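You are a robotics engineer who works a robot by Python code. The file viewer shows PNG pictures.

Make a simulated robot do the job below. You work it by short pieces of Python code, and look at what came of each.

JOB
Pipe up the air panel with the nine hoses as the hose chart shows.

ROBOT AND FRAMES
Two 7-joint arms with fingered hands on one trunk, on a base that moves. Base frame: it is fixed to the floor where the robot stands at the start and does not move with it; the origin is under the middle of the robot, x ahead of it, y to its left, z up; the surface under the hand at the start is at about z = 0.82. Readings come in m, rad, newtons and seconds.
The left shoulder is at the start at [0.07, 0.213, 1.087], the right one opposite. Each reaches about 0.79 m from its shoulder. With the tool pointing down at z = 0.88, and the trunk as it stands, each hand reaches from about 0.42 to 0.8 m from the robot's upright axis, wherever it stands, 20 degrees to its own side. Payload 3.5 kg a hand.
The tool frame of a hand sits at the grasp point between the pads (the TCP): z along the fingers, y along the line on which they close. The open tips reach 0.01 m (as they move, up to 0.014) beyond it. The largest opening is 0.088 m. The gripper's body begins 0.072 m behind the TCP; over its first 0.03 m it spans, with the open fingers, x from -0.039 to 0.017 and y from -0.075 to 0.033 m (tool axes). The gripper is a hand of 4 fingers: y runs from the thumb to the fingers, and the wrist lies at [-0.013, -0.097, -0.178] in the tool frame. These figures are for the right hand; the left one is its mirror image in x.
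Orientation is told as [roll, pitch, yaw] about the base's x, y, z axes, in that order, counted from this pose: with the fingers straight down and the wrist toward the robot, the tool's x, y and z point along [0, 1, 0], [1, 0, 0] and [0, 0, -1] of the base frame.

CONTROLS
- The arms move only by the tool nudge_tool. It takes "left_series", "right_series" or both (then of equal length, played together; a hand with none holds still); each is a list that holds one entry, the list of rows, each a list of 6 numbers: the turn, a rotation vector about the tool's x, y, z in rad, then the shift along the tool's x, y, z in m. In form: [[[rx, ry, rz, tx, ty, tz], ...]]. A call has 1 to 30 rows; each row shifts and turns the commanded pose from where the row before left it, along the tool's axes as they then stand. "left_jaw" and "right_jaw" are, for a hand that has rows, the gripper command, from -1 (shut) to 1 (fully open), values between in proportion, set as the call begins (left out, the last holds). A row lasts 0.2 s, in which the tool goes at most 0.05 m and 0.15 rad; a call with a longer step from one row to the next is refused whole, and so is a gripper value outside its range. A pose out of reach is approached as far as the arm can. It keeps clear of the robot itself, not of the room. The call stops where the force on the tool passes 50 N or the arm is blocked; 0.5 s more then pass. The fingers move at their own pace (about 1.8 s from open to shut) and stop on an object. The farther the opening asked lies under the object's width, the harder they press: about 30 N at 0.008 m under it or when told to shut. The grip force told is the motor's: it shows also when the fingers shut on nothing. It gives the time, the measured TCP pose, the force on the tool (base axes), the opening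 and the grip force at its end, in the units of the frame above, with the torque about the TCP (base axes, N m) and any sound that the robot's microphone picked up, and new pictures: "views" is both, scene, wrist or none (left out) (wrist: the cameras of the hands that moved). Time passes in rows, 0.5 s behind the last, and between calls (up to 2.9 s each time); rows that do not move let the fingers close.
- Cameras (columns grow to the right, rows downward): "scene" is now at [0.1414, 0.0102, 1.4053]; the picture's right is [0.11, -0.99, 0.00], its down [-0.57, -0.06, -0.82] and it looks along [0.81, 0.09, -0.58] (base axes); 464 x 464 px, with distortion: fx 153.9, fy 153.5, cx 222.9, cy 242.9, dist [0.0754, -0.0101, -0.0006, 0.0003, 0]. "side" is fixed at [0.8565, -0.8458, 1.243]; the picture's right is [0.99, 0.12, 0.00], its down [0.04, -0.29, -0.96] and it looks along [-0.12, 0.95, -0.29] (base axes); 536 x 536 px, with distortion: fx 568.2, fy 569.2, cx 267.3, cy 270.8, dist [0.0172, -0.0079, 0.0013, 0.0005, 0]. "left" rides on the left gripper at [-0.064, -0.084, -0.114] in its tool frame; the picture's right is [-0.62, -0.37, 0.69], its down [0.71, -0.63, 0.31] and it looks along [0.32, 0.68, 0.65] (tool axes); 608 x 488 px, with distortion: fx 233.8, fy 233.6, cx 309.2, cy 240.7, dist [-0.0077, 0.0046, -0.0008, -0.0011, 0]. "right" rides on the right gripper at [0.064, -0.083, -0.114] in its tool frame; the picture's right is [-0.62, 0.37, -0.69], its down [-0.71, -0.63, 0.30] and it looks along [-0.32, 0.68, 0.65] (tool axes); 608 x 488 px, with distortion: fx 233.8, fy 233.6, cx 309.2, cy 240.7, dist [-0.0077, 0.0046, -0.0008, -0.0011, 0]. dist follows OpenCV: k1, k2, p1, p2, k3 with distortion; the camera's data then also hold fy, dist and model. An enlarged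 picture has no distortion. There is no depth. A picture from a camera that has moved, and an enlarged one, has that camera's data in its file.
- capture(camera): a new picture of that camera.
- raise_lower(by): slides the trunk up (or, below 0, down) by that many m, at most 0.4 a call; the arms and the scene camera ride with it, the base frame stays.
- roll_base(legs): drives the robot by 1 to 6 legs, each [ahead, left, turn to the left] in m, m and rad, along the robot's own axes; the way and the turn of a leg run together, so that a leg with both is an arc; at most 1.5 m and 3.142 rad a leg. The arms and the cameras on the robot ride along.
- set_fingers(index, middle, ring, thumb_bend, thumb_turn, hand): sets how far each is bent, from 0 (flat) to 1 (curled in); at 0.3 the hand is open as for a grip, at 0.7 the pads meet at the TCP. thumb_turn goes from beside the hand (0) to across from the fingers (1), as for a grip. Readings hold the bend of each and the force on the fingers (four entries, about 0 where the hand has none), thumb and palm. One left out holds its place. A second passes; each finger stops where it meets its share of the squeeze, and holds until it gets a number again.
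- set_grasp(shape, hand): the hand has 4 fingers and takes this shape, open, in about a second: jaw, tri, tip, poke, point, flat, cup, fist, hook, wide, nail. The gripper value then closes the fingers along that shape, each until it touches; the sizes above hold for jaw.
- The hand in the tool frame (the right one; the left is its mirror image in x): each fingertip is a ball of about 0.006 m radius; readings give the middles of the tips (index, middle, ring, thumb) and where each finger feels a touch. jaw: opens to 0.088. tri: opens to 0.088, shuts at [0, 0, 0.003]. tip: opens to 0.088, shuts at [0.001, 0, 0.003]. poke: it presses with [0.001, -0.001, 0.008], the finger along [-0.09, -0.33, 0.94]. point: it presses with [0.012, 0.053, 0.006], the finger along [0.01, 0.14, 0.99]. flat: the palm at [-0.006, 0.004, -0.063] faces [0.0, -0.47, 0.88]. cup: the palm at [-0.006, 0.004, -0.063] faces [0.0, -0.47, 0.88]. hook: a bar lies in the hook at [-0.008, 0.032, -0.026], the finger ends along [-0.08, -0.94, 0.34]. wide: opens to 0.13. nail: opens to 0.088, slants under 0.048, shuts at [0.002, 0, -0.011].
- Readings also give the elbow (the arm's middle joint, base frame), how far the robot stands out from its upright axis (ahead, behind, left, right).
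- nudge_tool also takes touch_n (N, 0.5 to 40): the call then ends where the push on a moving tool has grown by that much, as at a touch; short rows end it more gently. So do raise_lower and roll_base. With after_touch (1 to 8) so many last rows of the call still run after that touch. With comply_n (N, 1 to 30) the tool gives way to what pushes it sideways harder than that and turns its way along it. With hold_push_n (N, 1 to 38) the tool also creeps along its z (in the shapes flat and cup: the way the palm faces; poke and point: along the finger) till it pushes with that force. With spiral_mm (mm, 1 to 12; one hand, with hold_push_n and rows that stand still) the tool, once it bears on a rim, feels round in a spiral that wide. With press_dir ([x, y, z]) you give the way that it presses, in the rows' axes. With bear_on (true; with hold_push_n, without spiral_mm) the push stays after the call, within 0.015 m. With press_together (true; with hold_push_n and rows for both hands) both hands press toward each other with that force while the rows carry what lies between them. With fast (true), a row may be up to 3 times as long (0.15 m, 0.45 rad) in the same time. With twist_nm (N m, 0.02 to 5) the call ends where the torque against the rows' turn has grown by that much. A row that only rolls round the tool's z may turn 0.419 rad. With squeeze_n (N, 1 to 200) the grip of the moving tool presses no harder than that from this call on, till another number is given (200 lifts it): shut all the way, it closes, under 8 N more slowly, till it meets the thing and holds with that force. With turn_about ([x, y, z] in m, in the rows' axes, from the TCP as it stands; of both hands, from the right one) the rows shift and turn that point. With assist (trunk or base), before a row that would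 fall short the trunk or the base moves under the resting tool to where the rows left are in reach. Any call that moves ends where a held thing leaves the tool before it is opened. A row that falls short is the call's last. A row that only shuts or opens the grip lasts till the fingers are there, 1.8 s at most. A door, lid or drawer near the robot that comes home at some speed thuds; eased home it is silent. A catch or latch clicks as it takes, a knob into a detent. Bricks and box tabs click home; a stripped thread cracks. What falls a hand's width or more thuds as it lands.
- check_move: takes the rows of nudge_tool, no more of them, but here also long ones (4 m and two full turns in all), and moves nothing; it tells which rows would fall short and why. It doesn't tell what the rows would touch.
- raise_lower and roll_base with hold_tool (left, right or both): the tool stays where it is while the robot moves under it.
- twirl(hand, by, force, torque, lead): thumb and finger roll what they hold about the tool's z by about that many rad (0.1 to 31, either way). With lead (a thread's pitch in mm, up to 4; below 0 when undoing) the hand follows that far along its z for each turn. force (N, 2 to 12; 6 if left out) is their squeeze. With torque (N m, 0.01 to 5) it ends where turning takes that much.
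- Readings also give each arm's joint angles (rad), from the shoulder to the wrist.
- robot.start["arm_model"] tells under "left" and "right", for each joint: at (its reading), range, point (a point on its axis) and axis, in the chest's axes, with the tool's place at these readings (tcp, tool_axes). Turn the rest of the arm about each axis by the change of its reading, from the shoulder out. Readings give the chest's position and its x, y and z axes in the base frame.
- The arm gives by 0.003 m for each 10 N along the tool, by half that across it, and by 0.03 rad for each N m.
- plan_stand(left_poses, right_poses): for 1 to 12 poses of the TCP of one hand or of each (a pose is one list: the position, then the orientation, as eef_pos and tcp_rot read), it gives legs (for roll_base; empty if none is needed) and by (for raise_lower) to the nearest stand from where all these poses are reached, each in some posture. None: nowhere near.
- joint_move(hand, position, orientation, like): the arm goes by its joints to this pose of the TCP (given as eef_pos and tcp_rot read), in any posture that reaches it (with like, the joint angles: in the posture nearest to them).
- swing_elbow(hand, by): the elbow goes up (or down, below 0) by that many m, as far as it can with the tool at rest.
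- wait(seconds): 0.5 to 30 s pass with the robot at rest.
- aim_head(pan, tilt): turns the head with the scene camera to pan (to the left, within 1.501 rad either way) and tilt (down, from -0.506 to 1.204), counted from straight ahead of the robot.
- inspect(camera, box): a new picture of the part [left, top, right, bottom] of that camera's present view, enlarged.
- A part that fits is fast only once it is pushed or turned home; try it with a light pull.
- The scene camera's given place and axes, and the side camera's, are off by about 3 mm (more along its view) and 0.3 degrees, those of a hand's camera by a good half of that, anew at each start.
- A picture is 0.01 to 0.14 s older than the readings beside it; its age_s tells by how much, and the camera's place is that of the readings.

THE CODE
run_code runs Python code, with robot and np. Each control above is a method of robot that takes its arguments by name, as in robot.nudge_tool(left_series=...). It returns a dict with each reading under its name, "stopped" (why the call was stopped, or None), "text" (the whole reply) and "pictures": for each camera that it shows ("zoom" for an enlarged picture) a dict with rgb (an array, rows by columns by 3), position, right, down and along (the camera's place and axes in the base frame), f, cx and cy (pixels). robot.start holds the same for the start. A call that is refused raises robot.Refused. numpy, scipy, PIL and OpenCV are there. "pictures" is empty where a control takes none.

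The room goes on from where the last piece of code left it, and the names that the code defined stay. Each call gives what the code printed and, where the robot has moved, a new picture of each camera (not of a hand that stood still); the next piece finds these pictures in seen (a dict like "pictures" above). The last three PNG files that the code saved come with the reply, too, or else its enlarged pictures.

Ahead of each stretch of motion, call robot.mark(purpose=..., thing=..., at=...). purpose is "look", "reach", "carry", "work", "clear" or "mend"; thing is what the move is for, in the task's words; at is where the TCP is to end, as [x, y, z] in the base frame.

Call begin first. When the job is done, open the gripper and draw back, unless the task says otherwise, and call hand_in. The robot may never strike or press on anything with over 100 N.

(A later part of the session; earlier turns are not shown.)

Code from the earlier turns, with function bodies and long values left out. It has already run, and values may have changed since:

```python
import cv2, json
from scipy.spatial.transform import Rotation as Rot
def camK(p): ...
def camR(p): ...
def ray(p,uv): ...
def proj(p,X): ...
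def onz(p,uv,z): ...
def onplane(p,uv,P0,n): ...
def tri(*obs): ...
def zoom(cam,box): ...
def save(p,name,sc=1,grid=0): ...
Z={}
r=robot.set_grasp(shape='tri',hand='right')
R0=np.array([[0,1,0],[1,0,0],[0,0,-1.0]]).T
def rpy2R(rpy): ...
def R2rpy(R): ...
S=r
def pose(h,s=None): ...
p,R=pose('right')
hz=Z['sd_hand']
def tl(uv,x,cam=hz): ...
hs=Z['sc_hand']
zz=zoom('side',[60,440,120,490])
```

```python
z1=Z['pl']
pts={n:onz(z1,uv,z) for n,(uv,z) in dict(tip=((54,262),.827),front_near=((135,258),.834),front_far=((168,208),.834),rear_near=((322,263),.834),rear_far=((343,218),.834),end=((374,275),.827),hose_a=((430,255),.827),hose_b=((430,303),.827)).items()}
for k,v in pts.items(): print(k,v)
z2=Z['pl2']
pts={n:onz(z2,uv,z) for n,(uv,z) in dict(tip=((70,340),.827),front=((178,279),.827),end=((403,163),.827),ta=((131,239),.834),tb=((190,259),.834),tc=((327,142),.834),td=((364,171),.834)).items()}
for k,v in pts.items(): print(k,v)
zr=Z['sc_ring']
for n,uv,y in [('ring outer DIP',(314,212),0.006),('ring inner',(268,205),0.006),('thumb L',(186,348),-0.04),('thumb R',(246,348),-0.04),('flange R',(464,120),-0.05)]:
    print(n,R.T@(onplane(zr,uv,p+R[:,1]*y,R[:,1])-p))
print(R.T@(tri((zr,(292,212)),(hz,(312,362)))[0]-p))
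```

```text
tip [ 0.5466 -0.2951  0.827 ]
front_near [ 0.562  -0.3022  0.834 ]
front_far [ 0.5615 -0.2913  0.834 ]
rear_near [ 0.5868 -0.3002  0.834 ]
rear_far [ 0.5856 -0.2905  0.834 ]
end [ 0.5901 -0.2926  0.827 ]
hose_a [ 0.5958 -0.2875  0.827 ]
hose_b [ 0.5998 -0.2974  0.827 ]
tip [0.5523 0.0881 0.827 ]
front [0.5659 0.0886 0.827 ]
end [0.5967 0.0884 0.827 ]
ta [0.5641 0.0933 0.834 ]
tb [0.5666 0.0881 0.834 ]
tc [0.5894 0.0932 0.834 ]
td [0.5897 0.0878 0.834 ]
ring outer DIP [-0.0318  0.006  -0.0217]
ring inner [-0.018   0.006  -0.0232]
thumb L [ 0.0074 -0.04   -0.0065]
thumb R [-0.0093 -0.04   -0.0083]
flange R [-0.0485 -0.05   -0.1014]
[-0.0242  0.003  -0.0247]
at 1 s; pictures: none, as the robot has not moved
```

```python
from scipy.optimize import least_squares
AM=robot.start['arm_model']
def rotm(ax,a): return Rot.from_rotvec(np.array(ax)/np.linalg.norm(ax)*a).as_matrix()
_AM={h:dict(at=np.array(AM[h]['at']),rng=np.array(AM[h]['range']),pt=np.array(AM[h]['point']),ax=np.array(AM[h]['axis'])/np.linalg.norm(AM[h]['axis'],axis=1)[:,None],tcp=np.array(AM[h]['tcp']),R=np.array(AM[h]['tool_axes']).T) for h in AM}
def _rod(k,a):
    K=np.array([[0,-k[2],k[1]],[k[2],0,-k[0]],[-k[1],k[0],0]]); return np.eye(3)+np.sin(a)*K+(1-np.cos(a))*K@K
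def fk(h,q,chest):
    m=_AM[h]; cp,cR=chest; Rr=cR.copy(); t=np.array(cp,float).copy(); pts=[];axs=[]
    for i in range(7):
        pts.append(Rr@m['pt'][i]+t); axs.append(Rr@m['ax'][i])
        Ri=_rod(m['ax'][i],q[i]-m['at'][i]); t=t+Rr@(m['pt'][i]-Ri@m['pt'][i]); Rr=Rr@Ri
    return Rr@m['tcp']+t, Rr@m['R'], np.array(pts), np.array(axs)
def chest_of(s): return np.array(s['chest position']), np.array(s['chest axes']).T
def chest_at(x,y,hd=0,z=1.277): return np.array([x+0.003*np.cos(hd),y+0.003*np.sin(hd),z]), rotm([0,0,1],hd)
for h in ('left','right'):
    a=fk(h,S[h+'_joint angles'],chest_of(S)); print(h,a[0],pose(h)[0],a[2][3],S[h+'_elbow'], R2rpy(a[1]))
# obstacles as oriented boxes (centre, R, half)
PY=0.029; Rp=rotm([0,0,1],PY); PO=np.array([0.877,0.2635,0])   # block face at port 9
def pbox(x0,x1,y0,y1,z0,z1): return (PO+Rp@np.array([(x0+x1)/2,(y0+y1)/2,(z0+z1)/2]),Rp,np.array([x1-x0,y1-y0,z1-z0])/2)
OB={'low':pbox(0,.034,-.04,.44,.854,.910),'up':pbox(0,.034,-.04,.44,1.011,1.073),'sol':pbox(.007,.034,-.02,.42,.91,.952),'plate':pbox(.034,.042,-.061,.461,.82,1.12),'foot':pbox(.04,.15,-.061,.461,.82,.826)}
cb=np.array([0.515,0.417,0.822]);ct=np.array([0.663,0.417,1.085]);u=(ct-cb)/np.linalg.norm(ct-cb);v=Rp[:,1];u=u-(u@v)*v;u/=np.linalg.norm(u)
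OB['chart']=((cb+ct)/2,np.c_[u,v,np.cross(u,v)],np.array([np.linalg.norm(ct-cb)/2,0.216,0.003]))
for n,(yy,x0) in dict(g1=(0.29,0.698),g2=(0.549,0.690)).items():
    a_=np.array([x0,yy,0.822]);b_=np.array([x0-0.058,yy,1.03]);uu=(b_-a_)/np.linalg.norm(b_-a_);ww=np.cross(uu,[0,1,0])
    OB[n]=((a_+b_)/2+ww*0.01*np.sign(-ww[0]),np.c_[uu,[0,1,0],ww],np.array([0.108,0.002,0.01]))
OB['table']=(np.array([0.79,0.24,0.79]),Rp,np.array([0.305,0.585,0.03]))
OB['wall']=(np.array([1.25,0.24,1.0]),Rp,np.array([0.1,2,1]))
def dbox(P,b):
    d=np.abs((P-b[0])@b[1])-b[2]; return np.linalg.norm(np.maximum(d,0),axis=1)+np.minimum(d.max(1),0)
HANDS=np.array([[-0.013,-0.05,-0.115,0.037],[-0.013,-0.072,-0.145,0.03],[0.069,-0.085,-0.116,0.017],[0.04,-0.07,-0.115,0.01],[-0.025,0.0,-0.085,0.015],[0.005,0.0,-0.085,0.015],[-0.027,0.03,-0.071,0.011],[0.009,0.03,-0.071,0.011],[-0.0245,0.028,-0.03,0.0075],[-0.0245,0.004,-0.026,0.0075],[0,-0.025,-0.055,0.014],[0.007,0.04,-0.03,0.008],[-0.008,0.04,-0.03,0.008]])
def spheres(h,q,chest):
    p_,R_,pts,_=fk(h,q,chest); L=[]
    for t in np.linspace(0.3,1,5): L.append([*(pts[1]*(1-t)+pts[3]*t),0.055])
    for t in np.linspace(0,1,10): L.append([*(pts[3]*(1-t)+pts[4]*t),0.052-0.01*t])
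    L.append([*((pts[4]+pts[5])/2),0.032]); L.append([*pts[5],0.039])
    Hs=HANDS.copy()
    if h=='left': Hs[:,0]*=-1
    Hs[:,:3]=Hs[:,:3]@R_.T+p_
    return np.vstack([np.array(L),Hs])
def clear(h,q,chest,arm_only=True,extra={}):
    sp=spheres(h,q,chest)
    if arm_only: sp=sp[:17]
    best=(9,None,None)
    for n,b_ in {**OB,**extra}.items():
        d=dbox(sp[:,:3],b_)-sp[:,3]; i=int(d.argmin())
        if d[i]<best[0]: best=(round(float(d[i]),4),n,i)
    return best
def ik(h,p_,R_,chest,q0,it=60):
    q=np.array(q0,float); rng=_AM[h]['rng']
    for k in range(it):
        a,Ra,pts,axs=fk(h,q,chest)
        e=np.r_[p_-a,0.3*Rot.from_matrix(R_@Ra.T).as_rotvec()]
        if np.linalg.norm(e)<2e-4: break
        J=np.vstack([np.cross(axs,a-pts).T,0.3*axs.T])
        free=np.ones(7,bool)
        for _ in range(3):
            Jf=J*free; dq=Jf.T@np.linalg.solve(Jf@Jf.T+1e-4*np.eye(6),e)
            bad=((q+dq<rng[:,0]+.03)&(dq<0))|((q+dq>rng[:,1]-.03)&(dq>0))
            if not (bad&free).any(): break
            free&=~bad
        m=np.abs(dq).max()
        if m>0.3: dq*=0.3/m
        q=np.clip(q+dq,rng[:,0]+.03,rng[:,1]-.03)
    return q,float(np.linalg.norm(e))
def ik_all(h,p_,R_,chest,n=30,seed=0):
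    rs=np.random.RandomState(seed); rng=_AM[h]['rng']; out=[]
    for k in range(n):
        q0=_AM[h]['at']+rs.randn(7)*np.array([.9,.6,.8,.5,.6,.7,1.3]); q0=np.clip(q0,rng[:,0]+.1,rng[:,1]-.1)
        q,e=ik(h,p_,R_,chest,q0)
        if e<1e-3: out.append(q)
    return out
def gripR(h,a,f,th):
    # a: plug axis (to the tip); f: approach across the plug; th: lean of the fingers toward the tip (ring side leads)
    a=np.array(a,float);a/=np.linalg.norm(a);f=np.array(f,float);f=f-(f@a)*a;f/=np.linalg.norm(f)
    z=a*np.sin(th)+f*np.cos(th); x=a*np.cos(th)-f*np.sin(th)
    if h=='right': x=-x
    return np.c_[x,np.cross(z,x),z]
AX=Rp[:,0]
def port(row,i): return PO+Rp@np.array([0,(9-i)*0.05,1.030 if row=='U' else 0.890])
def report(h,p_,R_,chest,name=''):
    sols=ik_all(h,p_,R_,chest)
    if not sols: print(name,h,'none'); return
    rng=_AM[h]['rng']
    L=sorted([(clear(h,q,chest),round(float(np.minimum(q-rng[:,0],rng[:,1]-q).min()),2),q) for q in sols],key=lambda t:-min(t[0][0],0.05)-0.05*min(t[1],0.4))
    c,m,q=L[0]; print(name,h,len(sols),'best',c,m,q.round(2),'elbow',fk(h,q,chest)[2][3].round(2),'| worst',min(l[0][0] for l in L))
    return q
D=np.radians
for bx in (0.24,0.30):
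  for by in (0.40,0.52):
    ch_=chest_at(bx,by); print('base',bx,by)
    for h,row,i,th in [('left','L',3,30),('right','U',4,25),('right','L',4,25),('left','U',2,30),('left','L',1,30),('right','U',1,25)]:
        report(h,port(row,i)-AX*0.02,gripR(h,AX,[0,0,-1],D(th)),ch_,row+str(i))
```

```text
left [0.4259 0.3619 1.0688] [0.429  0.3631 1.0677] [0.1811 0.1776 1.3596] [0.1823, 0.1785, 1.3588] [-0.0028 -0.001  -0.0002]
right [ 0.5553 -0.0676  1.0318] [ 0.557  -0.0667  1.0302] [ 0.2516 -0.2309  1.3206] [0.2523, -0.2306, 1.3193] [-0.0012 -0.0017  0.0003]
base 0.24 0.4
L3 left 26 best (0.0479, 'chart', 11) 0.4 [ 1.61 -0.   -0.43  1.06 -1.    0.15 -1.39] elbow [0.61 0.62 1.26] | worst 0.0415
U4 right 22 best (0.1013, 'plate', 16) 0.4 [ 1.64 -0.    1.26  1.    0.56 -0.21 -2.12] elbow [0.6  0.21 1.29] | worst 0.1013
L4 right 21 best (0.0144, 'chart', 11) 0.25 [ 1.34 -0.15  1.05  0.65  0.3  -0.29 -2.19] elbow [0.59 0.26 1.2 ] | worst 0.013
U2 left 26 best (0.1106, 'plate', 16) 0.54 [ 2.05  0.2  -0.27  1.37 -0.93 -0.19 -1.58] elbow [0.58 0.68 1.39] | worst 0.1105
L1 left 23 best (0.0744, 'up', 16) 0.89 [ 1.6   0.54  0.26  1.07 -0.57 -0.4  -2.  ] elbow [0.57 0.76 1.26] | worst 0.0743
U1 right none
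base 0.24 0.52
L3 left 24 best (0.0559, 'chart', 13) 0.51 [ 1.65  0.11  0.35  1.2  -0.35 -0.05 -1.78] elbow [0.61 0.75 1.27] | worst 0.0541
U4 right 22 best (0.1014, 'plate', 16) 0.72 [ 1.79  0.31  0.99  1.33  0.32 -0.28 -2.04] elbow [0.59 0.24 1.33] | worst 0.1013
L4 right 19 best (0.0311, 'chart', 12) 0.39 [ 1.61 -0.01  0.29  1.02 -0.39 -0.21 -1.62] elbow [0.61 0.32 1.26] | worst 0.0117
U2 left 26 best (0.1106, 'plate', 16) 0.64 [ 2.08  0.23  0.26  1.52 -0.36 -0.16 -1.73] elbow [0.58 0.79 1.39] | worst 0.1105
L1 left 26 best (0.0743, 'up', 16) 0.45 [ 1.66  0.05 -0.22  1.15 -0.85  0.05 -1.53] elbow [0.61 0.75 1.28] | worst 0.0743
U1 right 22 best (0.1013, 'plate', 16) 0.31 [ 1.59 -0.09  1.34  0.89  0.63 -0.19 -2.19] elbow [0.6  0.36 1.28] | worst 0.1013
base 0.3 0.4
L3 left 25 best (0.059, 'up', 16) 0.41 [ 1.73  0.   -0.36  1.44 -1.    0.24 -1.67] elbow [0.67 0.62 1.3 ] | worst 0.0564
U4 right 22 best (0.1014, 'plate', 16) 0.45 [ 1.84  0.05  0.99  1.41  0.32 -0.07 -1.78] elbow [0.66 0.2  1.34] | worst 0.1013
L4 right 21 best (0.0433, 'chart', 11) 0.41 [ 1.43  0.01  1.03  1.14  0.26  0.01 -2.09] elbow [0.66 0.21 1.22] | worst 0.0287
U2 left 25 best (0.1106, 'plate', 16) 0.48 [ 2.16  0.16 -0.37  1.7  -0.98 -0.06 -1.74] elbow [0.63 0.67 1.42] | worst 0.1105
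L1 left 23 best (0.0743, 'up', 16) 0.8 [ 1.75  0.56  0.06  1.4  -0.67 -0.21 -2.09] elbow [0.62 0.77 1.29] | worst 0.0743
U1 right none
base 0.3 0.52
L3 left 22 best (0.059, 'up', 16) 0.52 [ 1.75  0.12  0.29  1.52 -0.4   0.17 -1.84] elbow [0.66 0.76 1.3 ] | worst 0.059
U4 right 21 best (0.1013, 'plate', 16) 0.87 [ 1.78  0.46  1.12  1.64  0.44 -0.06 -2.06] elbow [0.64 0.2  1.32] | worst 0.1013
L4 right 19 best (0.0448, 'up', 16) 0.52 [ 1.7   0.12  0.46  1.41 -0.24 -0.01 -1.84] elbow [0.67 0.28 1.29] | worst 0.0261
U2 left 24 best (0.1106, 'plate', 16) 0.64 [ 2.2   0.24  0.19  1.81 -0.41  0.01 -1.78] elbow [0.62 0.8  1.43] | worst 0.1105
L1 left 24 best (0.0743, 'up', 16) 0.74 [ 1.77  0.34  0.18  1.55 -0.53  0.04 -2.  ] elbow [0.65 0.83 1.31] | worst 0.0743
U1 right 22 best (0.1013, 'plate', 16) 0.43 [ 1.67  0.03  1.28  1.31  0.57  0.01 -1.97] elbow [0.67 0.32 1.3 ] | worst 0.1013
at 1 s; pictures: none, as the robot has not moved
```

```python
from scipy.interpolate import CubicSpline, PchipInterpolator
from scipy.spatial.transform import RotationSpline, Slerp
def azv(deg): return np.array([np.cos(D(deg)),np.sin(D(deg)),0])
DN=np.array([0,0,-1.0])
def path_fn(wps):
    P=np.array([w[0] for w in wps]); Rs=Rot.from_matrix([w[1] for w in wps])
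    d=[max(np.linalg.norm(P[i+1]-P[i]),(Rs[i].inv()*Rs[i+1]).magnitude()/3,1e-5) for i in range(len(P)-1)]
    s=np.r_[0,np.cumsum(d)]; s/=s[-1]
    fp=PchipInterpolator(s,P,axis=0) if len(P)>2 else (lambda t:P[0]+np.outer(t,P[1]-P[0]))
    fr=Slerp(s,Rs)
    return lambda t:(fp(np.clip(t,0,1)),fr(np.clip(t,0,1)).as_matrix())
def ease(n):
    if n<=2: return np.linspace(0,1,n+1)
    v=np.ones(n); k=min(2,n//3)
    for i in range(k): v[i]=v[-1-i]=(i+1)/(k+1)
    return np.r_[0,np.cumsum(v)]/v.sum()
def to_rows(P,Rs):
    return [list(map(float,np.r_[Rot.from_matrix(Rs[i].T@Rs[i+1]).as_rotvec(),Rs[i].T@(P[i+1]-P[i])])) for i in range(len(P)-1)]
def plan(paths,step=0.045,rstep=0.14,nmin=1):
    fs={h:path_fn([pose(h)]+list(w)) for h,w in paths.items()}
    for n in range(nmin,200):
        t=ease(n); out={h:f(t) for h,f in fs.items()}; rows={h:to_rows(*o) for h,o in out.items()}
        A=np.vstack([np.array(v) for v in rows.values()])
        if np.linalg.norm(A[:,:3],axis=1).max()<=rstep and np.linalg.norm(A[:,3:],axis=1).max()<=step: return rows,out
def simulate(out,chest=None,extra={},q0=None):
    chest=chest or chest_of(S); res={}
    for h,(P,Rs) in out.items():
        q=np.array(S[h+'_joint angles']) if q0 is None else q0[h]; worst=(9,); emax=0; rng=_AM[h]['rng']; mm=9; res[h]=[]
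        for p_,R_ in zip(P,Rs):
            q,e=ik(h,p_,R_,chest,q); emax=max(emax,e); c=clear(h,q,chest,False,extra); worst=min(worst,c,key=lambda t:t[0]); mm=min(mm,np.minimum(q-rng[:,0],rng[:,1]-q).min()); res[h].append(spheres(h,q,chest))
        print(' sim',h,'n',len(P)-1,'err %.4f'%emax,'clear',worst,'limit margin %.2f'%mm,'q',q.round(2))
    if len(res)==1:
        o='left' if 'right' in res else 'right'; res[o]=[spheres(o,S[o+'_joint angles'],chest)]*len(list(res.values())[0])
    dm=min((np.linalg.norm(a[:,None,:3]-b_[None,:,:3],axis=2)-a[:,None,3]-b_[None,:,3]).min() for a,b_ in zip(res['left'],res['right']))
    print(' arm-arm %.3f'%dm)
def brief(s,hands=('left','right')):
    print('t',s['time'],'stopped',s['stopped'],'base',s['robot x, y, heading'],'chest z',s['chest position'][2])
    for h in hands:
        print(' ',h,s[h+'_eef_pos'],np.degrees(s[h+'_tcp_rot']).round(1),'F',s[h+'_contact_force'],'w',s[h+'_width'],'g',s[h+'_grip_force'],'ff',s[h+'_finger forces'],'q',s[h+'_joint angles'],'clr',clear(h,s[h+'_joint angles'],chest_of(s)))
    for l in s['text'].split('\n'):
        k=l.split(':')[0]
        if k not in robot.start and l.strip(): print('  >',l)
def upd(s,hands=('left','right')):
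    global S
    S=s; brief(s,hands); return s
def run(rows,jaw={},**kw):
    n=len(list(rows.values())[0]); i=0
    while i<n:
        m=min(30,n-i) if n-i<=30 else int(np.ceil((n-i)/np.ceil((n-i)/30)))
        a={h+'_series':[v[i:i+m]] for h,v in rows.items()}; a.update({h+'_jaw':v for h,v in jaw.items()})
        s=upd(robot.nudge_tool(**a,**kw),tuple(rows)); i+=m
        if s['stopped']: break
    return s
def check(rows):
    print(' check:',robot.check_move(**{h+'_series':[v[:30]] for h,v in rows.items()})['text'])
def jawv(w): return float(np.clip(2*w/0.088-1,-1,1))
for by in (0.05,0.15):
    ch_=chest_at(0.28,by); print('base',by)
    report('right',np.array([0.786,-0.185,0.832]),gripR('right',azv(-90),DN,D(25)),ch_,'Bt')
    report('right',np.array([0.585,0.147,0.832]),gripR('right',azv(180),DN,D(25)),ch_,'B1 near')
    report('left',np.array([0.585,0.147,0.832]),gripR('left',azv(180),DN,D(25)),ch_,'B1 near')
    report('right',np.array([1.013,0.153,0.832]),gripR('right',azv(0),DN,D(25)),chest_at(0.28,by,z=1.1),'B1 far (trunk low)')
    report('right',np.array([0.757,0.08,0.832]),gripR('right',azv(-90),DN,D(25)),ch_,'R')
    report('right',np.array([0.787,-0.025,0.832]),gripR('right',azv(-90),DN,D(25)),ch_,'Y2')
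    report('right',np.array([0.70,0.0,1.40]),gripR('right',azv(-30)*np.cos(D(35))+np.array([0,0,np.sin(D(35))]),DN,D(25)),ch_,'high')
    report('left',np.array([0.67,0.02,0.98]),gripR('left',DN,azv(-80),D(30)),ch_,'dangle')
```

```text
base 0.05
Bt right 16 best (0.1395, 'table', 16) 0.59 [ 1.54  0.28  0.66  1.58  0.87  0.77 -0.33] elbow [ 0.64 -0.23  1.25] | worst 0.1394
B1 near right none
B1 near left 7 best (0.0835, 'chart', 8) 0.09 [ 1.45 -0.31  0.67  1.33  1.37 -0.49  1.38] elbow [0.62 0.16 1.22] | worst 0.0809
B1 far (trunk low) right none
R right 19 best (0.0275, 'chart', 16) 0.34 [ 0.77 -0.06  1.77  1.17  0.43  1.58 -1.63] elbow [ 0.56 -0.12  1.07] | worst 0.0082
Y2 right 20 best (0.1346, 'chart', 16) 0.37 [ 0.91  0.16  1.76  1.25  1.09  1.38 -1.02] elbow [ 0.59 -0.18  1.1 ] | worst 0.091
high right 10 best (0.4475, 'chart', 16) 0.15 [ 2.8   0.38  1.49  2.13  1.31 -0.   -1.13] elbow [ 0.45 -0.25  1.55] | worst 0.4475
dangle left 17 best (0.0507, 'g1', 11) 0.32 [ 1.29  0.52  0.7   2.2  -1.03  0.85 -1.01] elbow [0.6  0.39 1.18] | worst 0.0445
base 0.15
Bt right 18 best (0.1394, 'table', 16) 0.61 [ 1.7   0.21  0.11  1.63  0.4   0.66 -0.27] elbow [ 0.64 -0.12  1.29] | worst 0.1394
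B1 near right none
B1 near left none
B1 far (trunk low) right none
R right 17 best (0.0275, 'chart', 16) 0.44 [ 0.74  0.21  1.9   1.43  0.92  1.56 -1.27] elbow [ 0.56 -0.1   1.07] | worst -0.0166
Y2 right 18 best (0.1014, 'chart', 14) 0.46 [ 1.52  0.09  0.68  1.49  1.01  0.69 -0.16] elbow [ 0.64 -0.07  1.24] | worst 0.0866
high right 7 best (0.4475, 'chart', 16) 0.12 [ 2.84  0.74  1.43  2.29  1.29 -0.03 -1.34] elbow [ 0.42 -0.24  1.5 ] | worst 0.4475
dangle left 15 best (0.0494, 'chart', 14) 0.09 [ 1.83 -0.32  0.45  2.04 -0.31  1.29  0.51] elbow [0.62 0.26 1.32] | worst 0.0287
at 1 s; pictures: none, as the robot has not moved
```

```python
robot.mark(purpose='reach',thing='blue hose for SEAT CHECK to port 3',at=[0.786,-0.185,0.832])
upd(robot.raise_lower(by=0.19))
upd(robot.roll_base(legs=[[0.27,0.06,0]]))
print(S['stands out'],S['trunk travel left (down, up)'])
Z['a']=zoom('scene',[90,230,330,400])
```

```text
t 3.8 stopped None base [-0.0008, -0.0001, 0.002] chest z 1.2772
  left [0.4294, 0.3642, 1.2554] [ 0.   0.  -0.1] F [-0.4, -0.6, 0.2] w 0.0876 g 0.1 ff [0.0, 0.0, 0.0, 0.0, 0.0, 0.1] q [2.803, -0.202, -1.035, 2.053, -0.958, -0.333, -0.227] clr (0.4426, 'chart', 16)
  right [0.5597, -0.0671, 1.2182] [0.  0.1 0.1] F [0.9, -0.2, -0.3] w 0.0861 g 0.0 ff [0.1, 0.0, 0.0, 0.0, 0.0, 0.0] q [2.55, 0.129, 0.764, 1.667, 0.789, -0.262, -0.065] clr (0.4306, 'chart', 16)
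t 6.7 stopped None base [0.2675, 0.0589, 0.001] chest z 1.2763
  left [0.6985, 0.4251, 1.2562] [-0.1  0.   0.1] F [-0.6, -0.7, 0.4] w 0.0876 g 0.1 ff [0.0, 0.1, 0.1, 0.1, 0.0, 0.0] q [2.806, -0.202, -1.037, 2.053, -0.96, -0.337, -0.227] clr (0.3161, 'chart', 16)
  right [0.8272, -0.005, 1.2197] [-0.1  0.2  0.2] F [0.0, 0.8, 0.0] w 0.0861 g 0.0 ff [0.1, 0.0, 0.0, 0.0, 0.0, 0.1] q [2.553, 0.129, 0.766, 1.669, 0.789, -0.265, -0.065] clr (0.3487, 'chart', 16)
[0.622, 0.265, 0.42, 0.296] [-0.839, 0.001]
at 7 s; pictures: scene, right, left, side, 037_zoom.png
```

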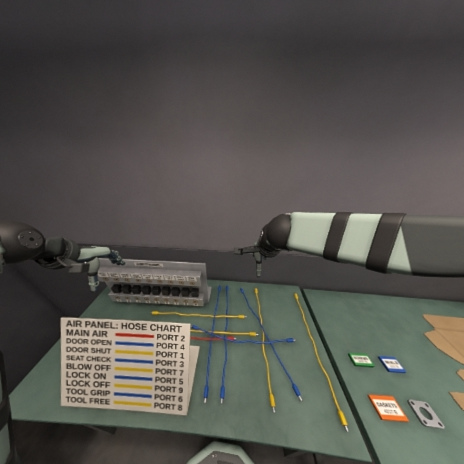

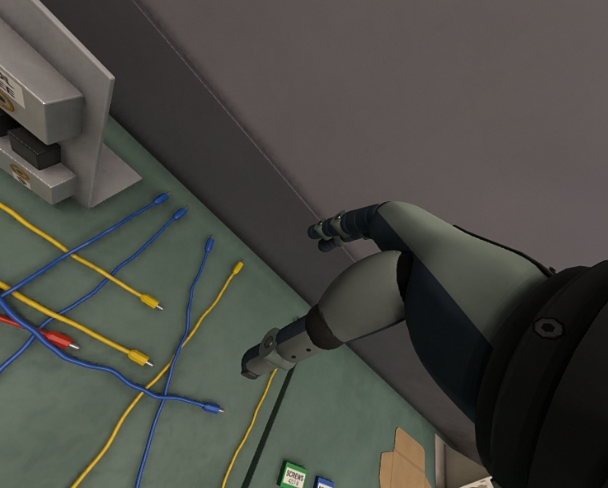

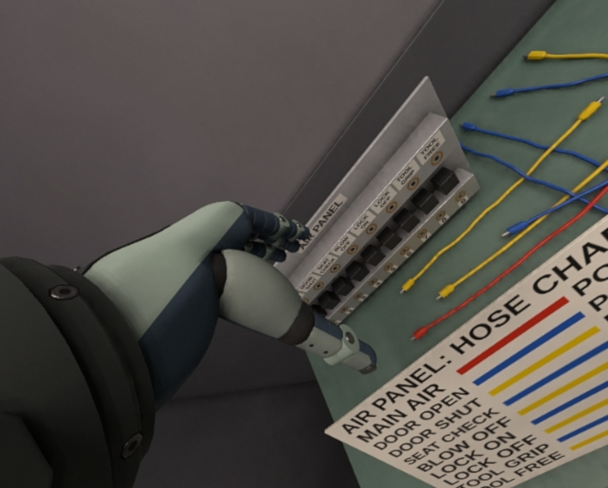

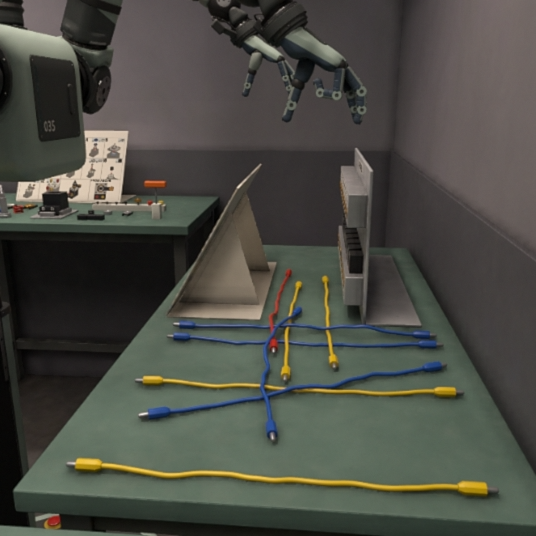

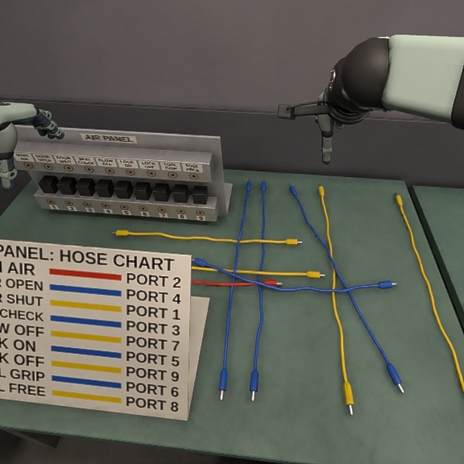

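```python
Z['sc_p']=zoom('scene',[100,255,215,315]); Z['l_p']=zoom('left',[295,110,485,340]); Z['sc_c']=zoom('scene',[55,310,200,420])
```

```text
at 7 s; pictures: 039_zoom.png, 040_zoom.png, 041_zoom.png
```

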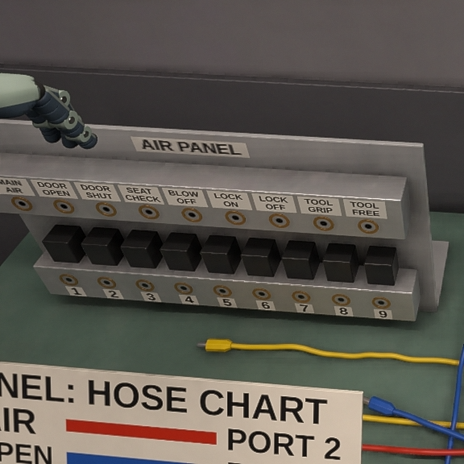

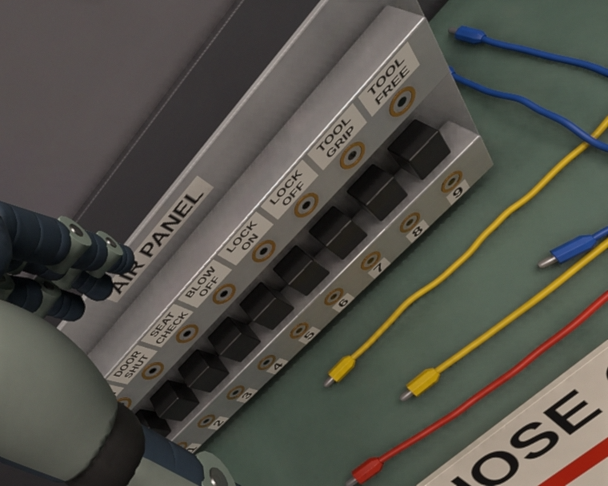

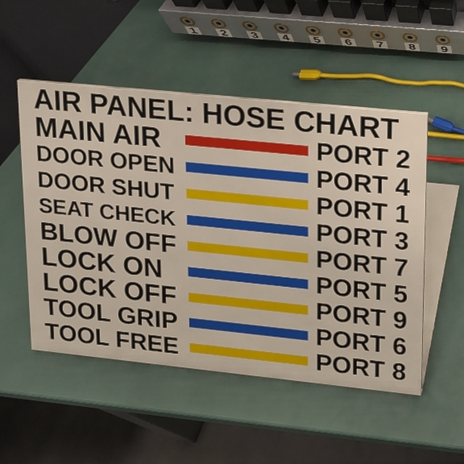

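```python
def warp(p_,O,ex,ey,w,h,res):
    # picture resampled on the plane O + u*ex + v*ey; u in +-w/2 to the right, v in +-h/2 downward
    nu,nv=int(w/res),int(h/res); U,V=np.meshgrid((np.arange(nu)-(nu-1)/2)*res,(np.arange(nv)-(nv-1)/2)*res)
    X=O+U[...,None]*np.array(ex)+V[...,None]*np.array(ey); uv=proj(p_,X.reshape(-1,3)).reshape(nv,nu,2).astype(np.float32)
    return cv2.remap(p_['rgb'],uv[...,0],uv[...,1],cv2.INTER_CUBIC)
def zoom_at(cam,X,half,full=None):
    full=full or robot.capture(camera=cam)['pictures'][cam]
    u,v=proj(full,X); H,W=full['rgb'].shape[:2]; hw=half*W/H
    u=np.clip(u,hw,W-hw); v=np.clip(v,half,H-half)
    return zoom(cam,[u-hw,v-half,u+hw,v+half])
def ringfit(p_,X,res=0.0002):
    im=warp(p_,X,-Rp[:,1],DN,0.044,0.044,res).astype(np.float32)
    br=np.clip((im[...,0]-im[...,2])/(im.sum(2)+30)*6-0.3,0,1)
    n=int(0.026/res)|1; yy,xx=np.mgrid[:n,:n]-n//2; rr_=np.hypot(xx,yy)*res
    T=((rr_>0.008)&(rr_<0.011)).astype(np.float32)
    m=cv2.matchTemplate(br,T,cv2.TM_CCOEFF_NORMED); _,sc_,_,loc=cv2.minMaxLoc(m)
    du=(loc[0]+n//2-(im.shape[1]-1)/2)*res; dv=(loc[1]+n//2-(im.shape[0]-1)/2)*res
    return X-Rp[:,1]*du+DN*dv,sc_,im.astype(np.uint8)
full={c_:robot.capture(camera=c_)['pictures'][c_] for c_ in ('left','scene','right')}
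OBS=[];tiles=[]
for cam,half in (('left',40),('scene',38)):
    for row in 'UL':
        for i in range(1,10):
            z_=zoom_at(cam,port(row,i),half,full[cam]); X,sc_,im=ringfit(z_,port(row,i))
            if sc_>0.55: OBS.append((cam,row,i,ray(z_,proj(z_,X))))
            print(cam,row,i,((X-port(row,i))*1000).round(1),round(sc_,2))
            if i in (4,7,9): tiles.append(im)
save(np.vstack([np.hstack(tiles[:6]),np.hstack(tiles[6:])]),'t.png')
```

```text
left U 1 [-0.3  8.8  8.8] 0.0
left U 2 [ 0.  -0.4 -2.8] 0.49
left U 3 [ 0.  -0.2 -2.4] 0.8
left U 4 [ 0.  -0.6 -2.4] 0.8
left U 5 [ 0.  -1.  -2.2] 0.79
left U 6 [ 0.  -1.6 -2. ] 0.79
left U 7 [ 0.1 -2.  -2. ] 0.8
left U 8 [ 0.1 -2.4 -2. ] 0.79
left U 9 [ 0.1 -2.6 -1.8] 0.8
left L 1 [ 0.  -1.  -2.6] 0.46
left L 2 [ 0.  -0.6 -2.6] 0.78
left L 3 [ 0.  -0.8 -2.8] 0.78
left L 4 [ 0.  -1.2 -2.4] 0.78
left L 5 [ 0.  -1.6 -2.2] 0.63
left L 6 [ 0.1 -1.8 -2.4] 0.64
left L 7 [ 0.1 -2.2 -2.2] 0.64
left L 8 [ 0.1 -2.6 -2. ] 0.66
left L 9 [ 0.1 -2.8 -2. ] 0.65
scene U 1 [-0.3  8.8 -6.6] 0.59
scene U 2 [-0.3  8.8 -7. ] 0.75
scene U 3 [-0.2  8.6 -7.2] 0.78
scene U 4 [-0.2  7.6 -7.4] 0.78
scene U 5 [-0.2  6.6 -7.4] 0.78
scene U 6 [-0.2  5.6 -7.4] 0.78
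scene U 7 [-0.1  4.6 -7.6] 0.78
scene U 8 [-0.1  3.8 -7.8] 0.78
scene U 9 [-0.1  2.8 -7.8] 0.79
scene L 1 [-0.3  8.8 -8.8] 0.56
scene L 2 [-0.3  8.8 -8.8] 0.72
scene L 3 [-0.2  8.4 -8.8] 0.73
scene L 4 [-0.2  7.4 -8.8] 0.72
scene L 5 [-0.2  6.4 -8.8] 0.68
scene L 6 [-0.2  5.6 -8.8] 0.66
scene L 7 [-0.1  4.8 -8.8] 0.63
scene L 8 [-0.1  3.8 -8.8] 0.64
scene L 9 [-0.1  2.8 -8.8] 0.61
at 7 s; pictures: t.png
```

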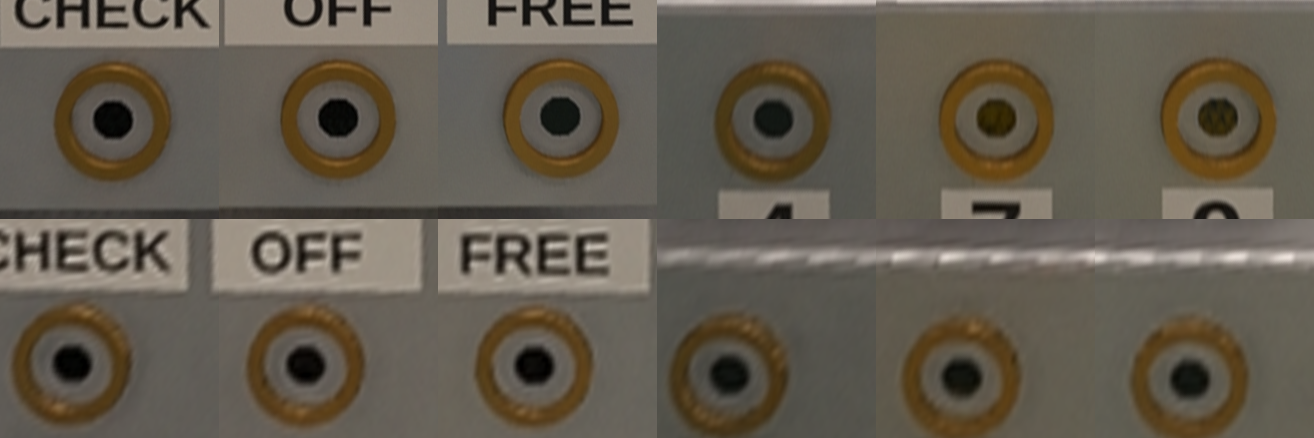

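```python
from scipy.optimize import minimize
def frame_a(a):
    a=np.array(a,float);a/=np.linalg.norm(a); ref=np.array([0,0,1.0]) if abs(a[2])<0.8 else np.array([1.0,0,0])
    b_=np.cross(ref,a);b_/=np.linalg.norm(b_); return a,b_,np.cross(a,b_)
def plug_pts(F,a,roll=0):
    # F: middle of the body's front face, a: axis toward the tip
    a,b_,c_=frame_a(a); hx=np.array([np.cos(roll+k*np.pi/3)*b_+np.sin(roll+k*np.pi/3)*c_ for k in range(6)])
    ci=np.array([np.cos(k*np.pi/8)*b_+np.sin(k*np.pi/8)*c_ for k in range(16)])
    body=np.vstack([F+hx*0.0081,F-a*0.024+hx*0.0081,F-a*0.030+hx*0.0045])
    stem=np.vstack([F+ci*0.0035,F+a*0.0115+ci*0.0035,F+a*0.014+ci*0.002])
    hose=np.vstack([F-a*0.030+ci*0.003,F-a*0.040+ci*0.003])
    return body,stem,hose
def hull(p_,X): return cv2.convexHull((proj(p_,X)*16).astype(np.int32))
def fill(shape,hl):
    m=np.zeros(shape,np.uint8); cv2.fillConvexPoly(m,hl,255,cv2.LINE_AA,4); return m.astype(np.float32)/255
def cmask(rgb,col):
    f=cv2.GaussianBlur(rgb.astype(np.float32),(0,0),1.0); r_,g_,b_=f[...,0],f[...,1],f[...,2]; s=r_+g_+b_+20
    v={'b':(b_-(r_+g_)/2)/s,'y':((r_+g_)/2-b_)/s-0.08,'r':(r_-(g_+b_)/2)/s}[col]
    return np.clip((v-0.07)/0.12,0,1)
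def draw_plug(p_,F,a,roll=0,im=None):
    im=p_['rgb'].copy() if im is None else im
    for X in plug_pts(F,a,roll)[:2]: cv2.polylines(im,[hull(p_,X)],True,(255,0,255),1,cv2.LINE_AA,4)
    return im
def crop(p_,im,X,half,out=300):
    u,v=proj(p_,X); s=p_['f']*half/np.linalg.norm(X-p_['position']); k=out/(2*s)
    return cv2.warpAffine(im,np.array([[k,0,out/2-k*u],[0,k,out/2-k*v]]),(out,out),flags=cv2.INTER_AREA if k<1 else cv2.INTER_CUBIC)
def plug_cost(p_,M,F,a,roll):
    body,stem,hose=plug_pts(F,a,roll); sh=M.shape
    B=np.maximum(fill(sh,hull(p_,body)),fill(sh,hull(p_,hose)))
    if (p_['position']-F)@a>0: B=B*(1-fill(sh,hull(p_,stem)))
    return float((B*(1-2*M)).sum())*(np.linalg.norm(F-p_['position'])/p_['f'])**2*1e6
def fit_table(p_,col,F0,az0,z=0.827,rng=0.012):
    M=cmask(p_['rgb'],col)
    f=lambda x:plug_cost(p_,M,np.array([x[0]/1000,x[1]/1000,z]),azv(x[2]),0)
    c=[(f([F0[0]*1000+dx,F0[1]*1000+dy,az0]),dx,dy) for dx in np.arange(-rng,rng+1e-6,.004)*1000 for dy in np.arange(-rng,rng+1e-6,.004)*1000]
    _,dx,dy=min(c); x0=np.array([F0[0]*1000+dx,F0[1]*1000+dy,az0])
    r_=minimize(f,x0,method='Nelder-Mead',options=dict(initial_simplex=x0+np.vstack([np.zeros(3),np.diag([2,2,8])]),xatol=.05,fatol=.05))
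    return np.array([r_.x[0]/1000,r_.x[1]/1000,z]),r_.x[2],r_.fun
def look_table(cams,col,F0,az0,z=0.827):
    tiles=[];res={}
    for cam in cams:
        z_=zoom_at(cam,np.array(F0)-azv(az0)*0.01,dict(scene=30,side=44).get(cam,55)); z_=corr(cam,z_)
        F,az,c_=fit_table(z_,col,F0,az0,z); res[cam]=(F,az); print(cam,F,'az %.1f cost %.0f'%(az,c_))
        tiles.append(crop(z_,draw_plug(z_,F,azv(az)),F-azv(az)*0.01,0.04))
    save(np.hstack(tiles),'t.png'); return res
CAL={c_:np.zeros(6) for c_ in ('scene','side','left','right')}
def corr(cam,p_,cal=None):
    c_=CAL[cam] if cal is None else cal; Rc=camR(p_).T; q=dict(p_); Rn=Rc@Rot.from_rotvec(c_[3:]).as_matrix()
    q['position']=np.array(p_['position'])+Rc@c_[:3]; q['right'],q['down'],q['along']=Rn.T; q['raw']=p_; return q
res=look_table(['scene','side','right'],'b',[0.786,-0.204,0.827],-90)
```

```text
scene [ 0.7767 -0.2036  0.827 ] az -79.6 cost -845
side [ 0.7833 -0.203   0.827 ] az -78.8 cost -248
right [ 0.7805 -0.2062  0.827 ] az -79.4 cost -803
at 7 s; pictures: t.png
```

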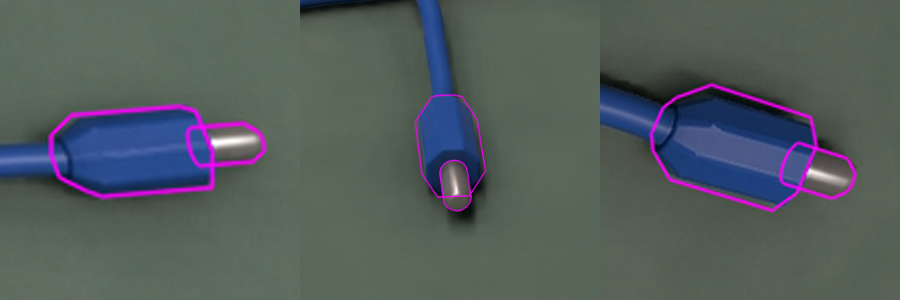

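```python
PL=dict(r=0.0081,lp=0.024,lt=0.030)
def plug_pts(F,a,roll=0):
    a,b_,c_=frame_a(a); roll=roll+np.pi/6; hx=np.array([np.cos(roll+k*np.pi/3)*b_+np.sin(roll+k*np.pi/3)*c_ for k in range(6)])
    ci=np.array([np.cos(k*np.pi/8)*b_+np.sin(k*np.pi/8)*c_ for k in range(16)])
    body=np.vstack([F+hx*PL['r'],F-a*PL['lp']+hx*PL['r'],F-a*PL['lt']+ci*0.0045])
    stem=np.vstack([F+ci*0.0035,F+a*0.0115+ci*0.0035,F+a*0.014+ci*0.002])
    hose=np.vstack([F-a*0.030+ci*0.003,F-a*0.040+ci*0.003])
    return body,stem,hose
z2=Z['pl2']; M=cmask(z2['rgb'],'b')
def f(x):
    PL.update(r=x[3]/1000,lp=x[4]/1000,lt=x[5]/1000); return plug_cost(z2,M,np.array([x[0]/1000,x[1]/1000,0.827]),azv(x[2]),x[6])
x0=np.array([566,88.5,180,8,24,30,0.0]); r_=minimize(f,x0,method='Nelder-Mead',options=dict(initial_simplex=x0+np.vstack([np.zeros(7),np.diag([1,1,3,.5,1,1,.2])]),xatol=.02,fatol=.02,maxfev=1500)); x=r_.x; f(x); print(x)
im1=draw_plug(z2,np.array([x[0]/1000,x[1]/1000,0.827]),azv(x[2]),x[6])
z1=Z['pl']; M=cmask(z1['rgb'],'y')
def f(x):
    PL.update(r=x[3]/1000,lp=x[4]/1000,lt=x[5]/1000); return plug_cost(z1,M,np.array([x[0]/1000,x[1]/1000,0.827]),azv(x[2]),x[6])
x0=np.array([560,-295,184,8,24,30,0.0]); r_=minimize(f,x0,method='Nelder-Mead',options=dict(initial_simplex=x0+np.vstack([np.zeros(7),np.diag([1,1,3,.5,1,1,.2])]),xatol=.02,fatol=.02,maxfev=1500)); x=r_.x; f(x); print(x)
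im2=draw_plug(z1,np.array([x[0]/1000,x[1]/1000,0.827]),azv(x[2]),x[6])
save(np.hstack([im1[:480],im2[:480]]),'t.png')
```

```text
[566.377   88.1925 181.3632   7.8164  23.1667  28.7308  -0.3223]
[ 561.1332 -294.4816  182.7179    8.63     24.5615   28.5139    0.0775]
at 7 s; pictures: t.png
```

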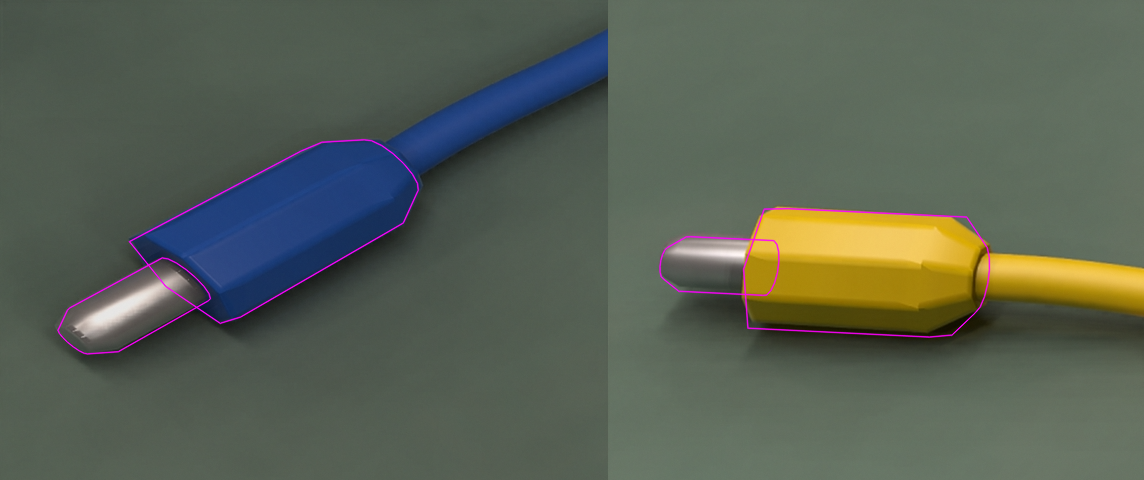

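```python
PL.update(r=0.0081,lp=0.0235,lt=0.0295)
UP=-DN
def table_grasp(h,F,az,th=25,d=0.0195,zt=0.82):
    R_=gripR(h,azv(az),DN,D(th)); p_=np.array(F)-azv(az)*d; p_[2]=zt+0.0065+0.0065*np.sin(D(th))+0.004*np.cos(D(th)); return p_,R_
F=np.array([0.7815,-0.205,0.827]);az=-79.4
gp,gR=table_grasp('right',F,az)
robot.mark(purpose='reach',thing='blue hose for SEAT CHECK to port 3',at=list(gp))
rows,out=plan({'right':[(gp+UP*0.10,gR),(gp+UP*0.035,gR)]}); simulate(out); check(rows)
run(rows,{'right':jawv(0.034)})
print(S['right_fingertips'],S['right_bend'], 'err',(pose('right')[0]-gp-UP*0.035)*1000, np.degrees(Rot.from_matrix(pose('right')[1]@gR.T).as_rotvec()))
res=look_table(['right','side'],'b',F,az)
```

```text
sim right n 13 err 0.0000 clear (0.0641, 'table', 28) limit margin 0.42 q [ 1.79  0.2   0.32  1.79  0.55  0.73 -0.38]
 arm-arm 0.257
 check: every row is in reach
right fingertips at the last pose, as now bent (base frame): [[0.825, -0.172, 0.863], [0.829, -0.185, 0.868], [0.772, -0.188, 0.919], [0.729, -0.196, 0.867]]
t 10.4 stopped None base [0.2675, 0.0589, 0.001] chest z 1.2753
  right [0.778, -0.1873, 0.8664] [-24.8  -0.2  10.6] F [-0.5, -0.4, 0.6] w 0.0336 g 0.1 ff [0.1, 0.1, 0.0, 0.0, 0.0, 0.1] q [1.798, 0.197, 0.312, 1.805, 0.536, 0.742, -0.377] clr (0.1757, 'table', 16)
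  > right joints allow a turn about the tool's z of: [1.745, -4.363]
[[0.0066, 0.0236, 0.0026], [-0.0064, 0.0226, 0.0023], [-0.0221, -0.0055, -0.0464], [0.0004, -0.0242, 0.0032]] [0.54, 0.54, 0.95, 0.55, 1.0] err [ 0.0871 -1.4672 -1.4722] [ 0.2861 -0.1796  0.0002]
right [ 0.7804 -0.2034  0.827 ] az -78.6 cost -492
side [ 0.7833 -0.2031  0.827 ] az -79.1 cost -271
at 10 s; pictures: scene, right, side, t.png
```

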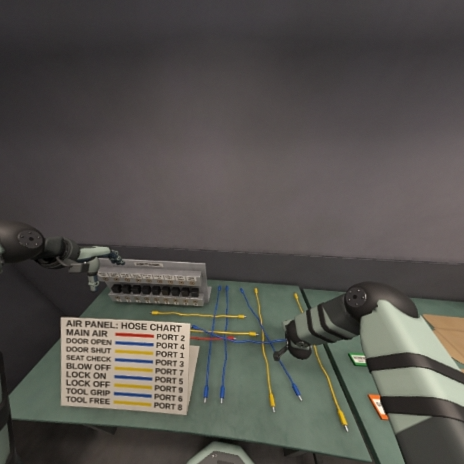

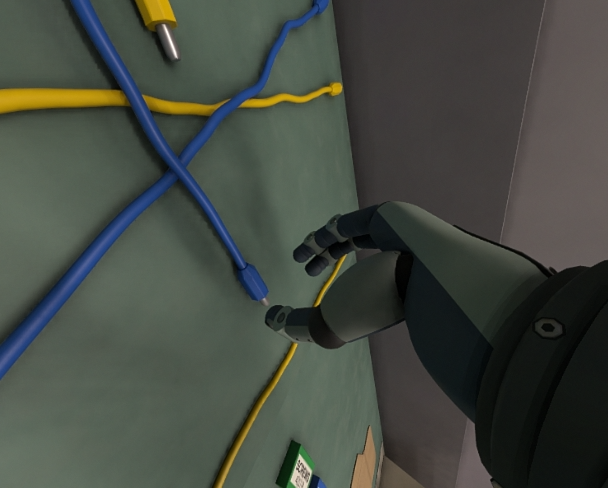

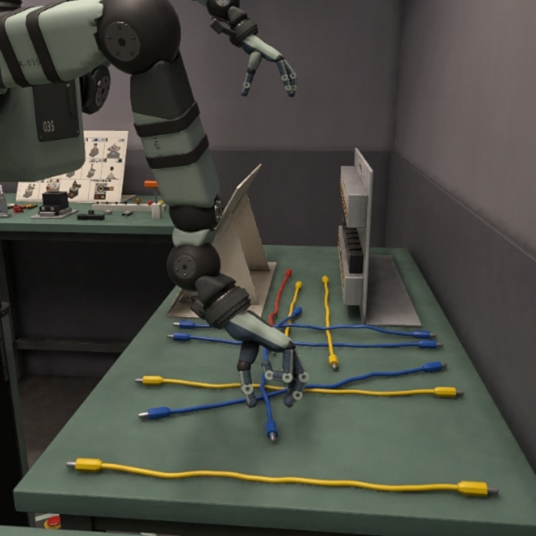

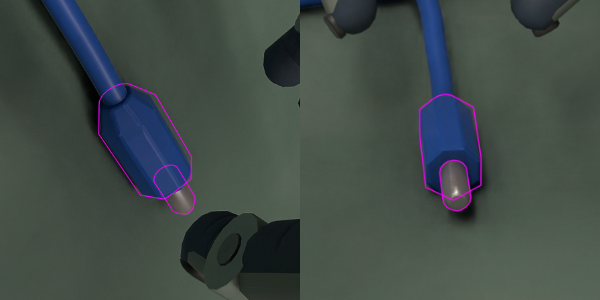

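```python
def tips(h,s=None):
    s=s or S; p_,R_=pose(h,s); return np.array(s[h+'_fingertips'])@R_.T+p_
def draw_tips(p_,h,im=None,r=0.006):
    im=p_['rgb'].copy() if im is None else im
    for X in tips(h):
        o=np.array(p_['position']); a,b_,c_=frame_a(X-o); C=np.array([X+r*(np.cos(t)*b_+np.sin(t)*c_) for t in np.linspace(0,2*np.pi,24)])
        cv2.polylines(im,[(proj(p_,C)*16).astype(np.int32)],True,(0,255,255),1,cv2.LINE_AA,4)
    return im
def gam(im,g=0.6): return (255*(im/255.0)**g).astype(np.uint8)
a=zoom_at('side',pose('right')[0],45); b=zoom_at('right',pose('right')[0],62)
save(np.hstack([gam(draw_tips(a,'right'))[:486],gam(draw_tips(b,'right'))[:486]]),'t.png')
```

```text
at 10 s; pictures: t.png
```

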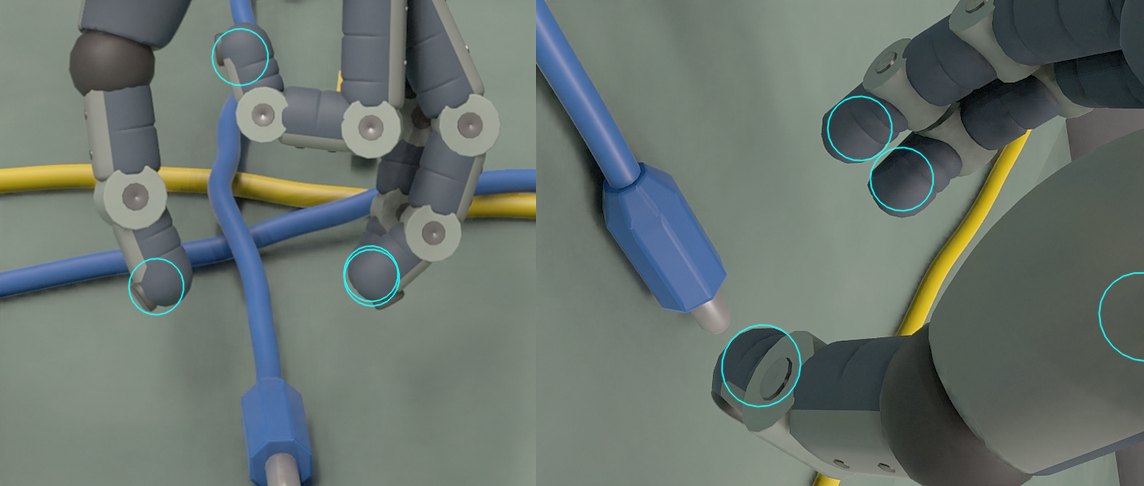

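```python
F=np.array([0.7822,-0.2035,0.827]);az=-79
gp,gR=table_grasp('right',F,az)
rows,out=plan({'right':[(gp-UP*0.002,gR)]},step=0.005)
run(rows,touch_n=1.5)
print(tips('right'), 'err',(pose('right')[0]-gp)*1000)
a=zoom_at('side',pose('right')[0],45); b=zoom_at('right',pose('right')[0],62)
save(np.hstack([gam(draw_tips(a,'right'))[:486],gam(draw_tips(b,'right'))[:486]]),'t.png')
```

```text
t 13.2 stopped stopped in row 10 (right hand): the force on the tool changed by as much as was asked; the commanded pose now lies on the row's line, as far along as the tool got base [0.2675, 0.0589, 0.001] chest z 1.2753
  right [0.7792, -0.1852, 0.8345] [-25.2  -0.1  11.1] F [0.0, -1.3, 0.9] w 0.034 g 0.0 ff [0.4, 0.0, 0.0, 0.1, 0.1, 0.0] q [1.689, 0.164, 0.298, 1.702, 0.504, 0.754, -0.391] clr (0.1413, 'table', 16)
  > right_touch: [[0.0108, 0.0241, 0.0099], -, -, -]
  > right joints allow a turn about the tool's z of: [1.571, -2.793]
  > stopped in row 10 (right hand): the force on the tool changed by as much as was asked; the commanded pose now lies on the row's line, as far along as the tool got
[[ 0.8012 -0.1744  0.8285]
 [ 0.8027 -0.1875  0.8352]
 [ 0.7738 -0.1865  0.8859]
 [ 0.7556 -0.1908  0.8314]] err [ 0.7208 -0.8417  1.6278]
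at 13 s; pictures: scene, right, side, t.png
```

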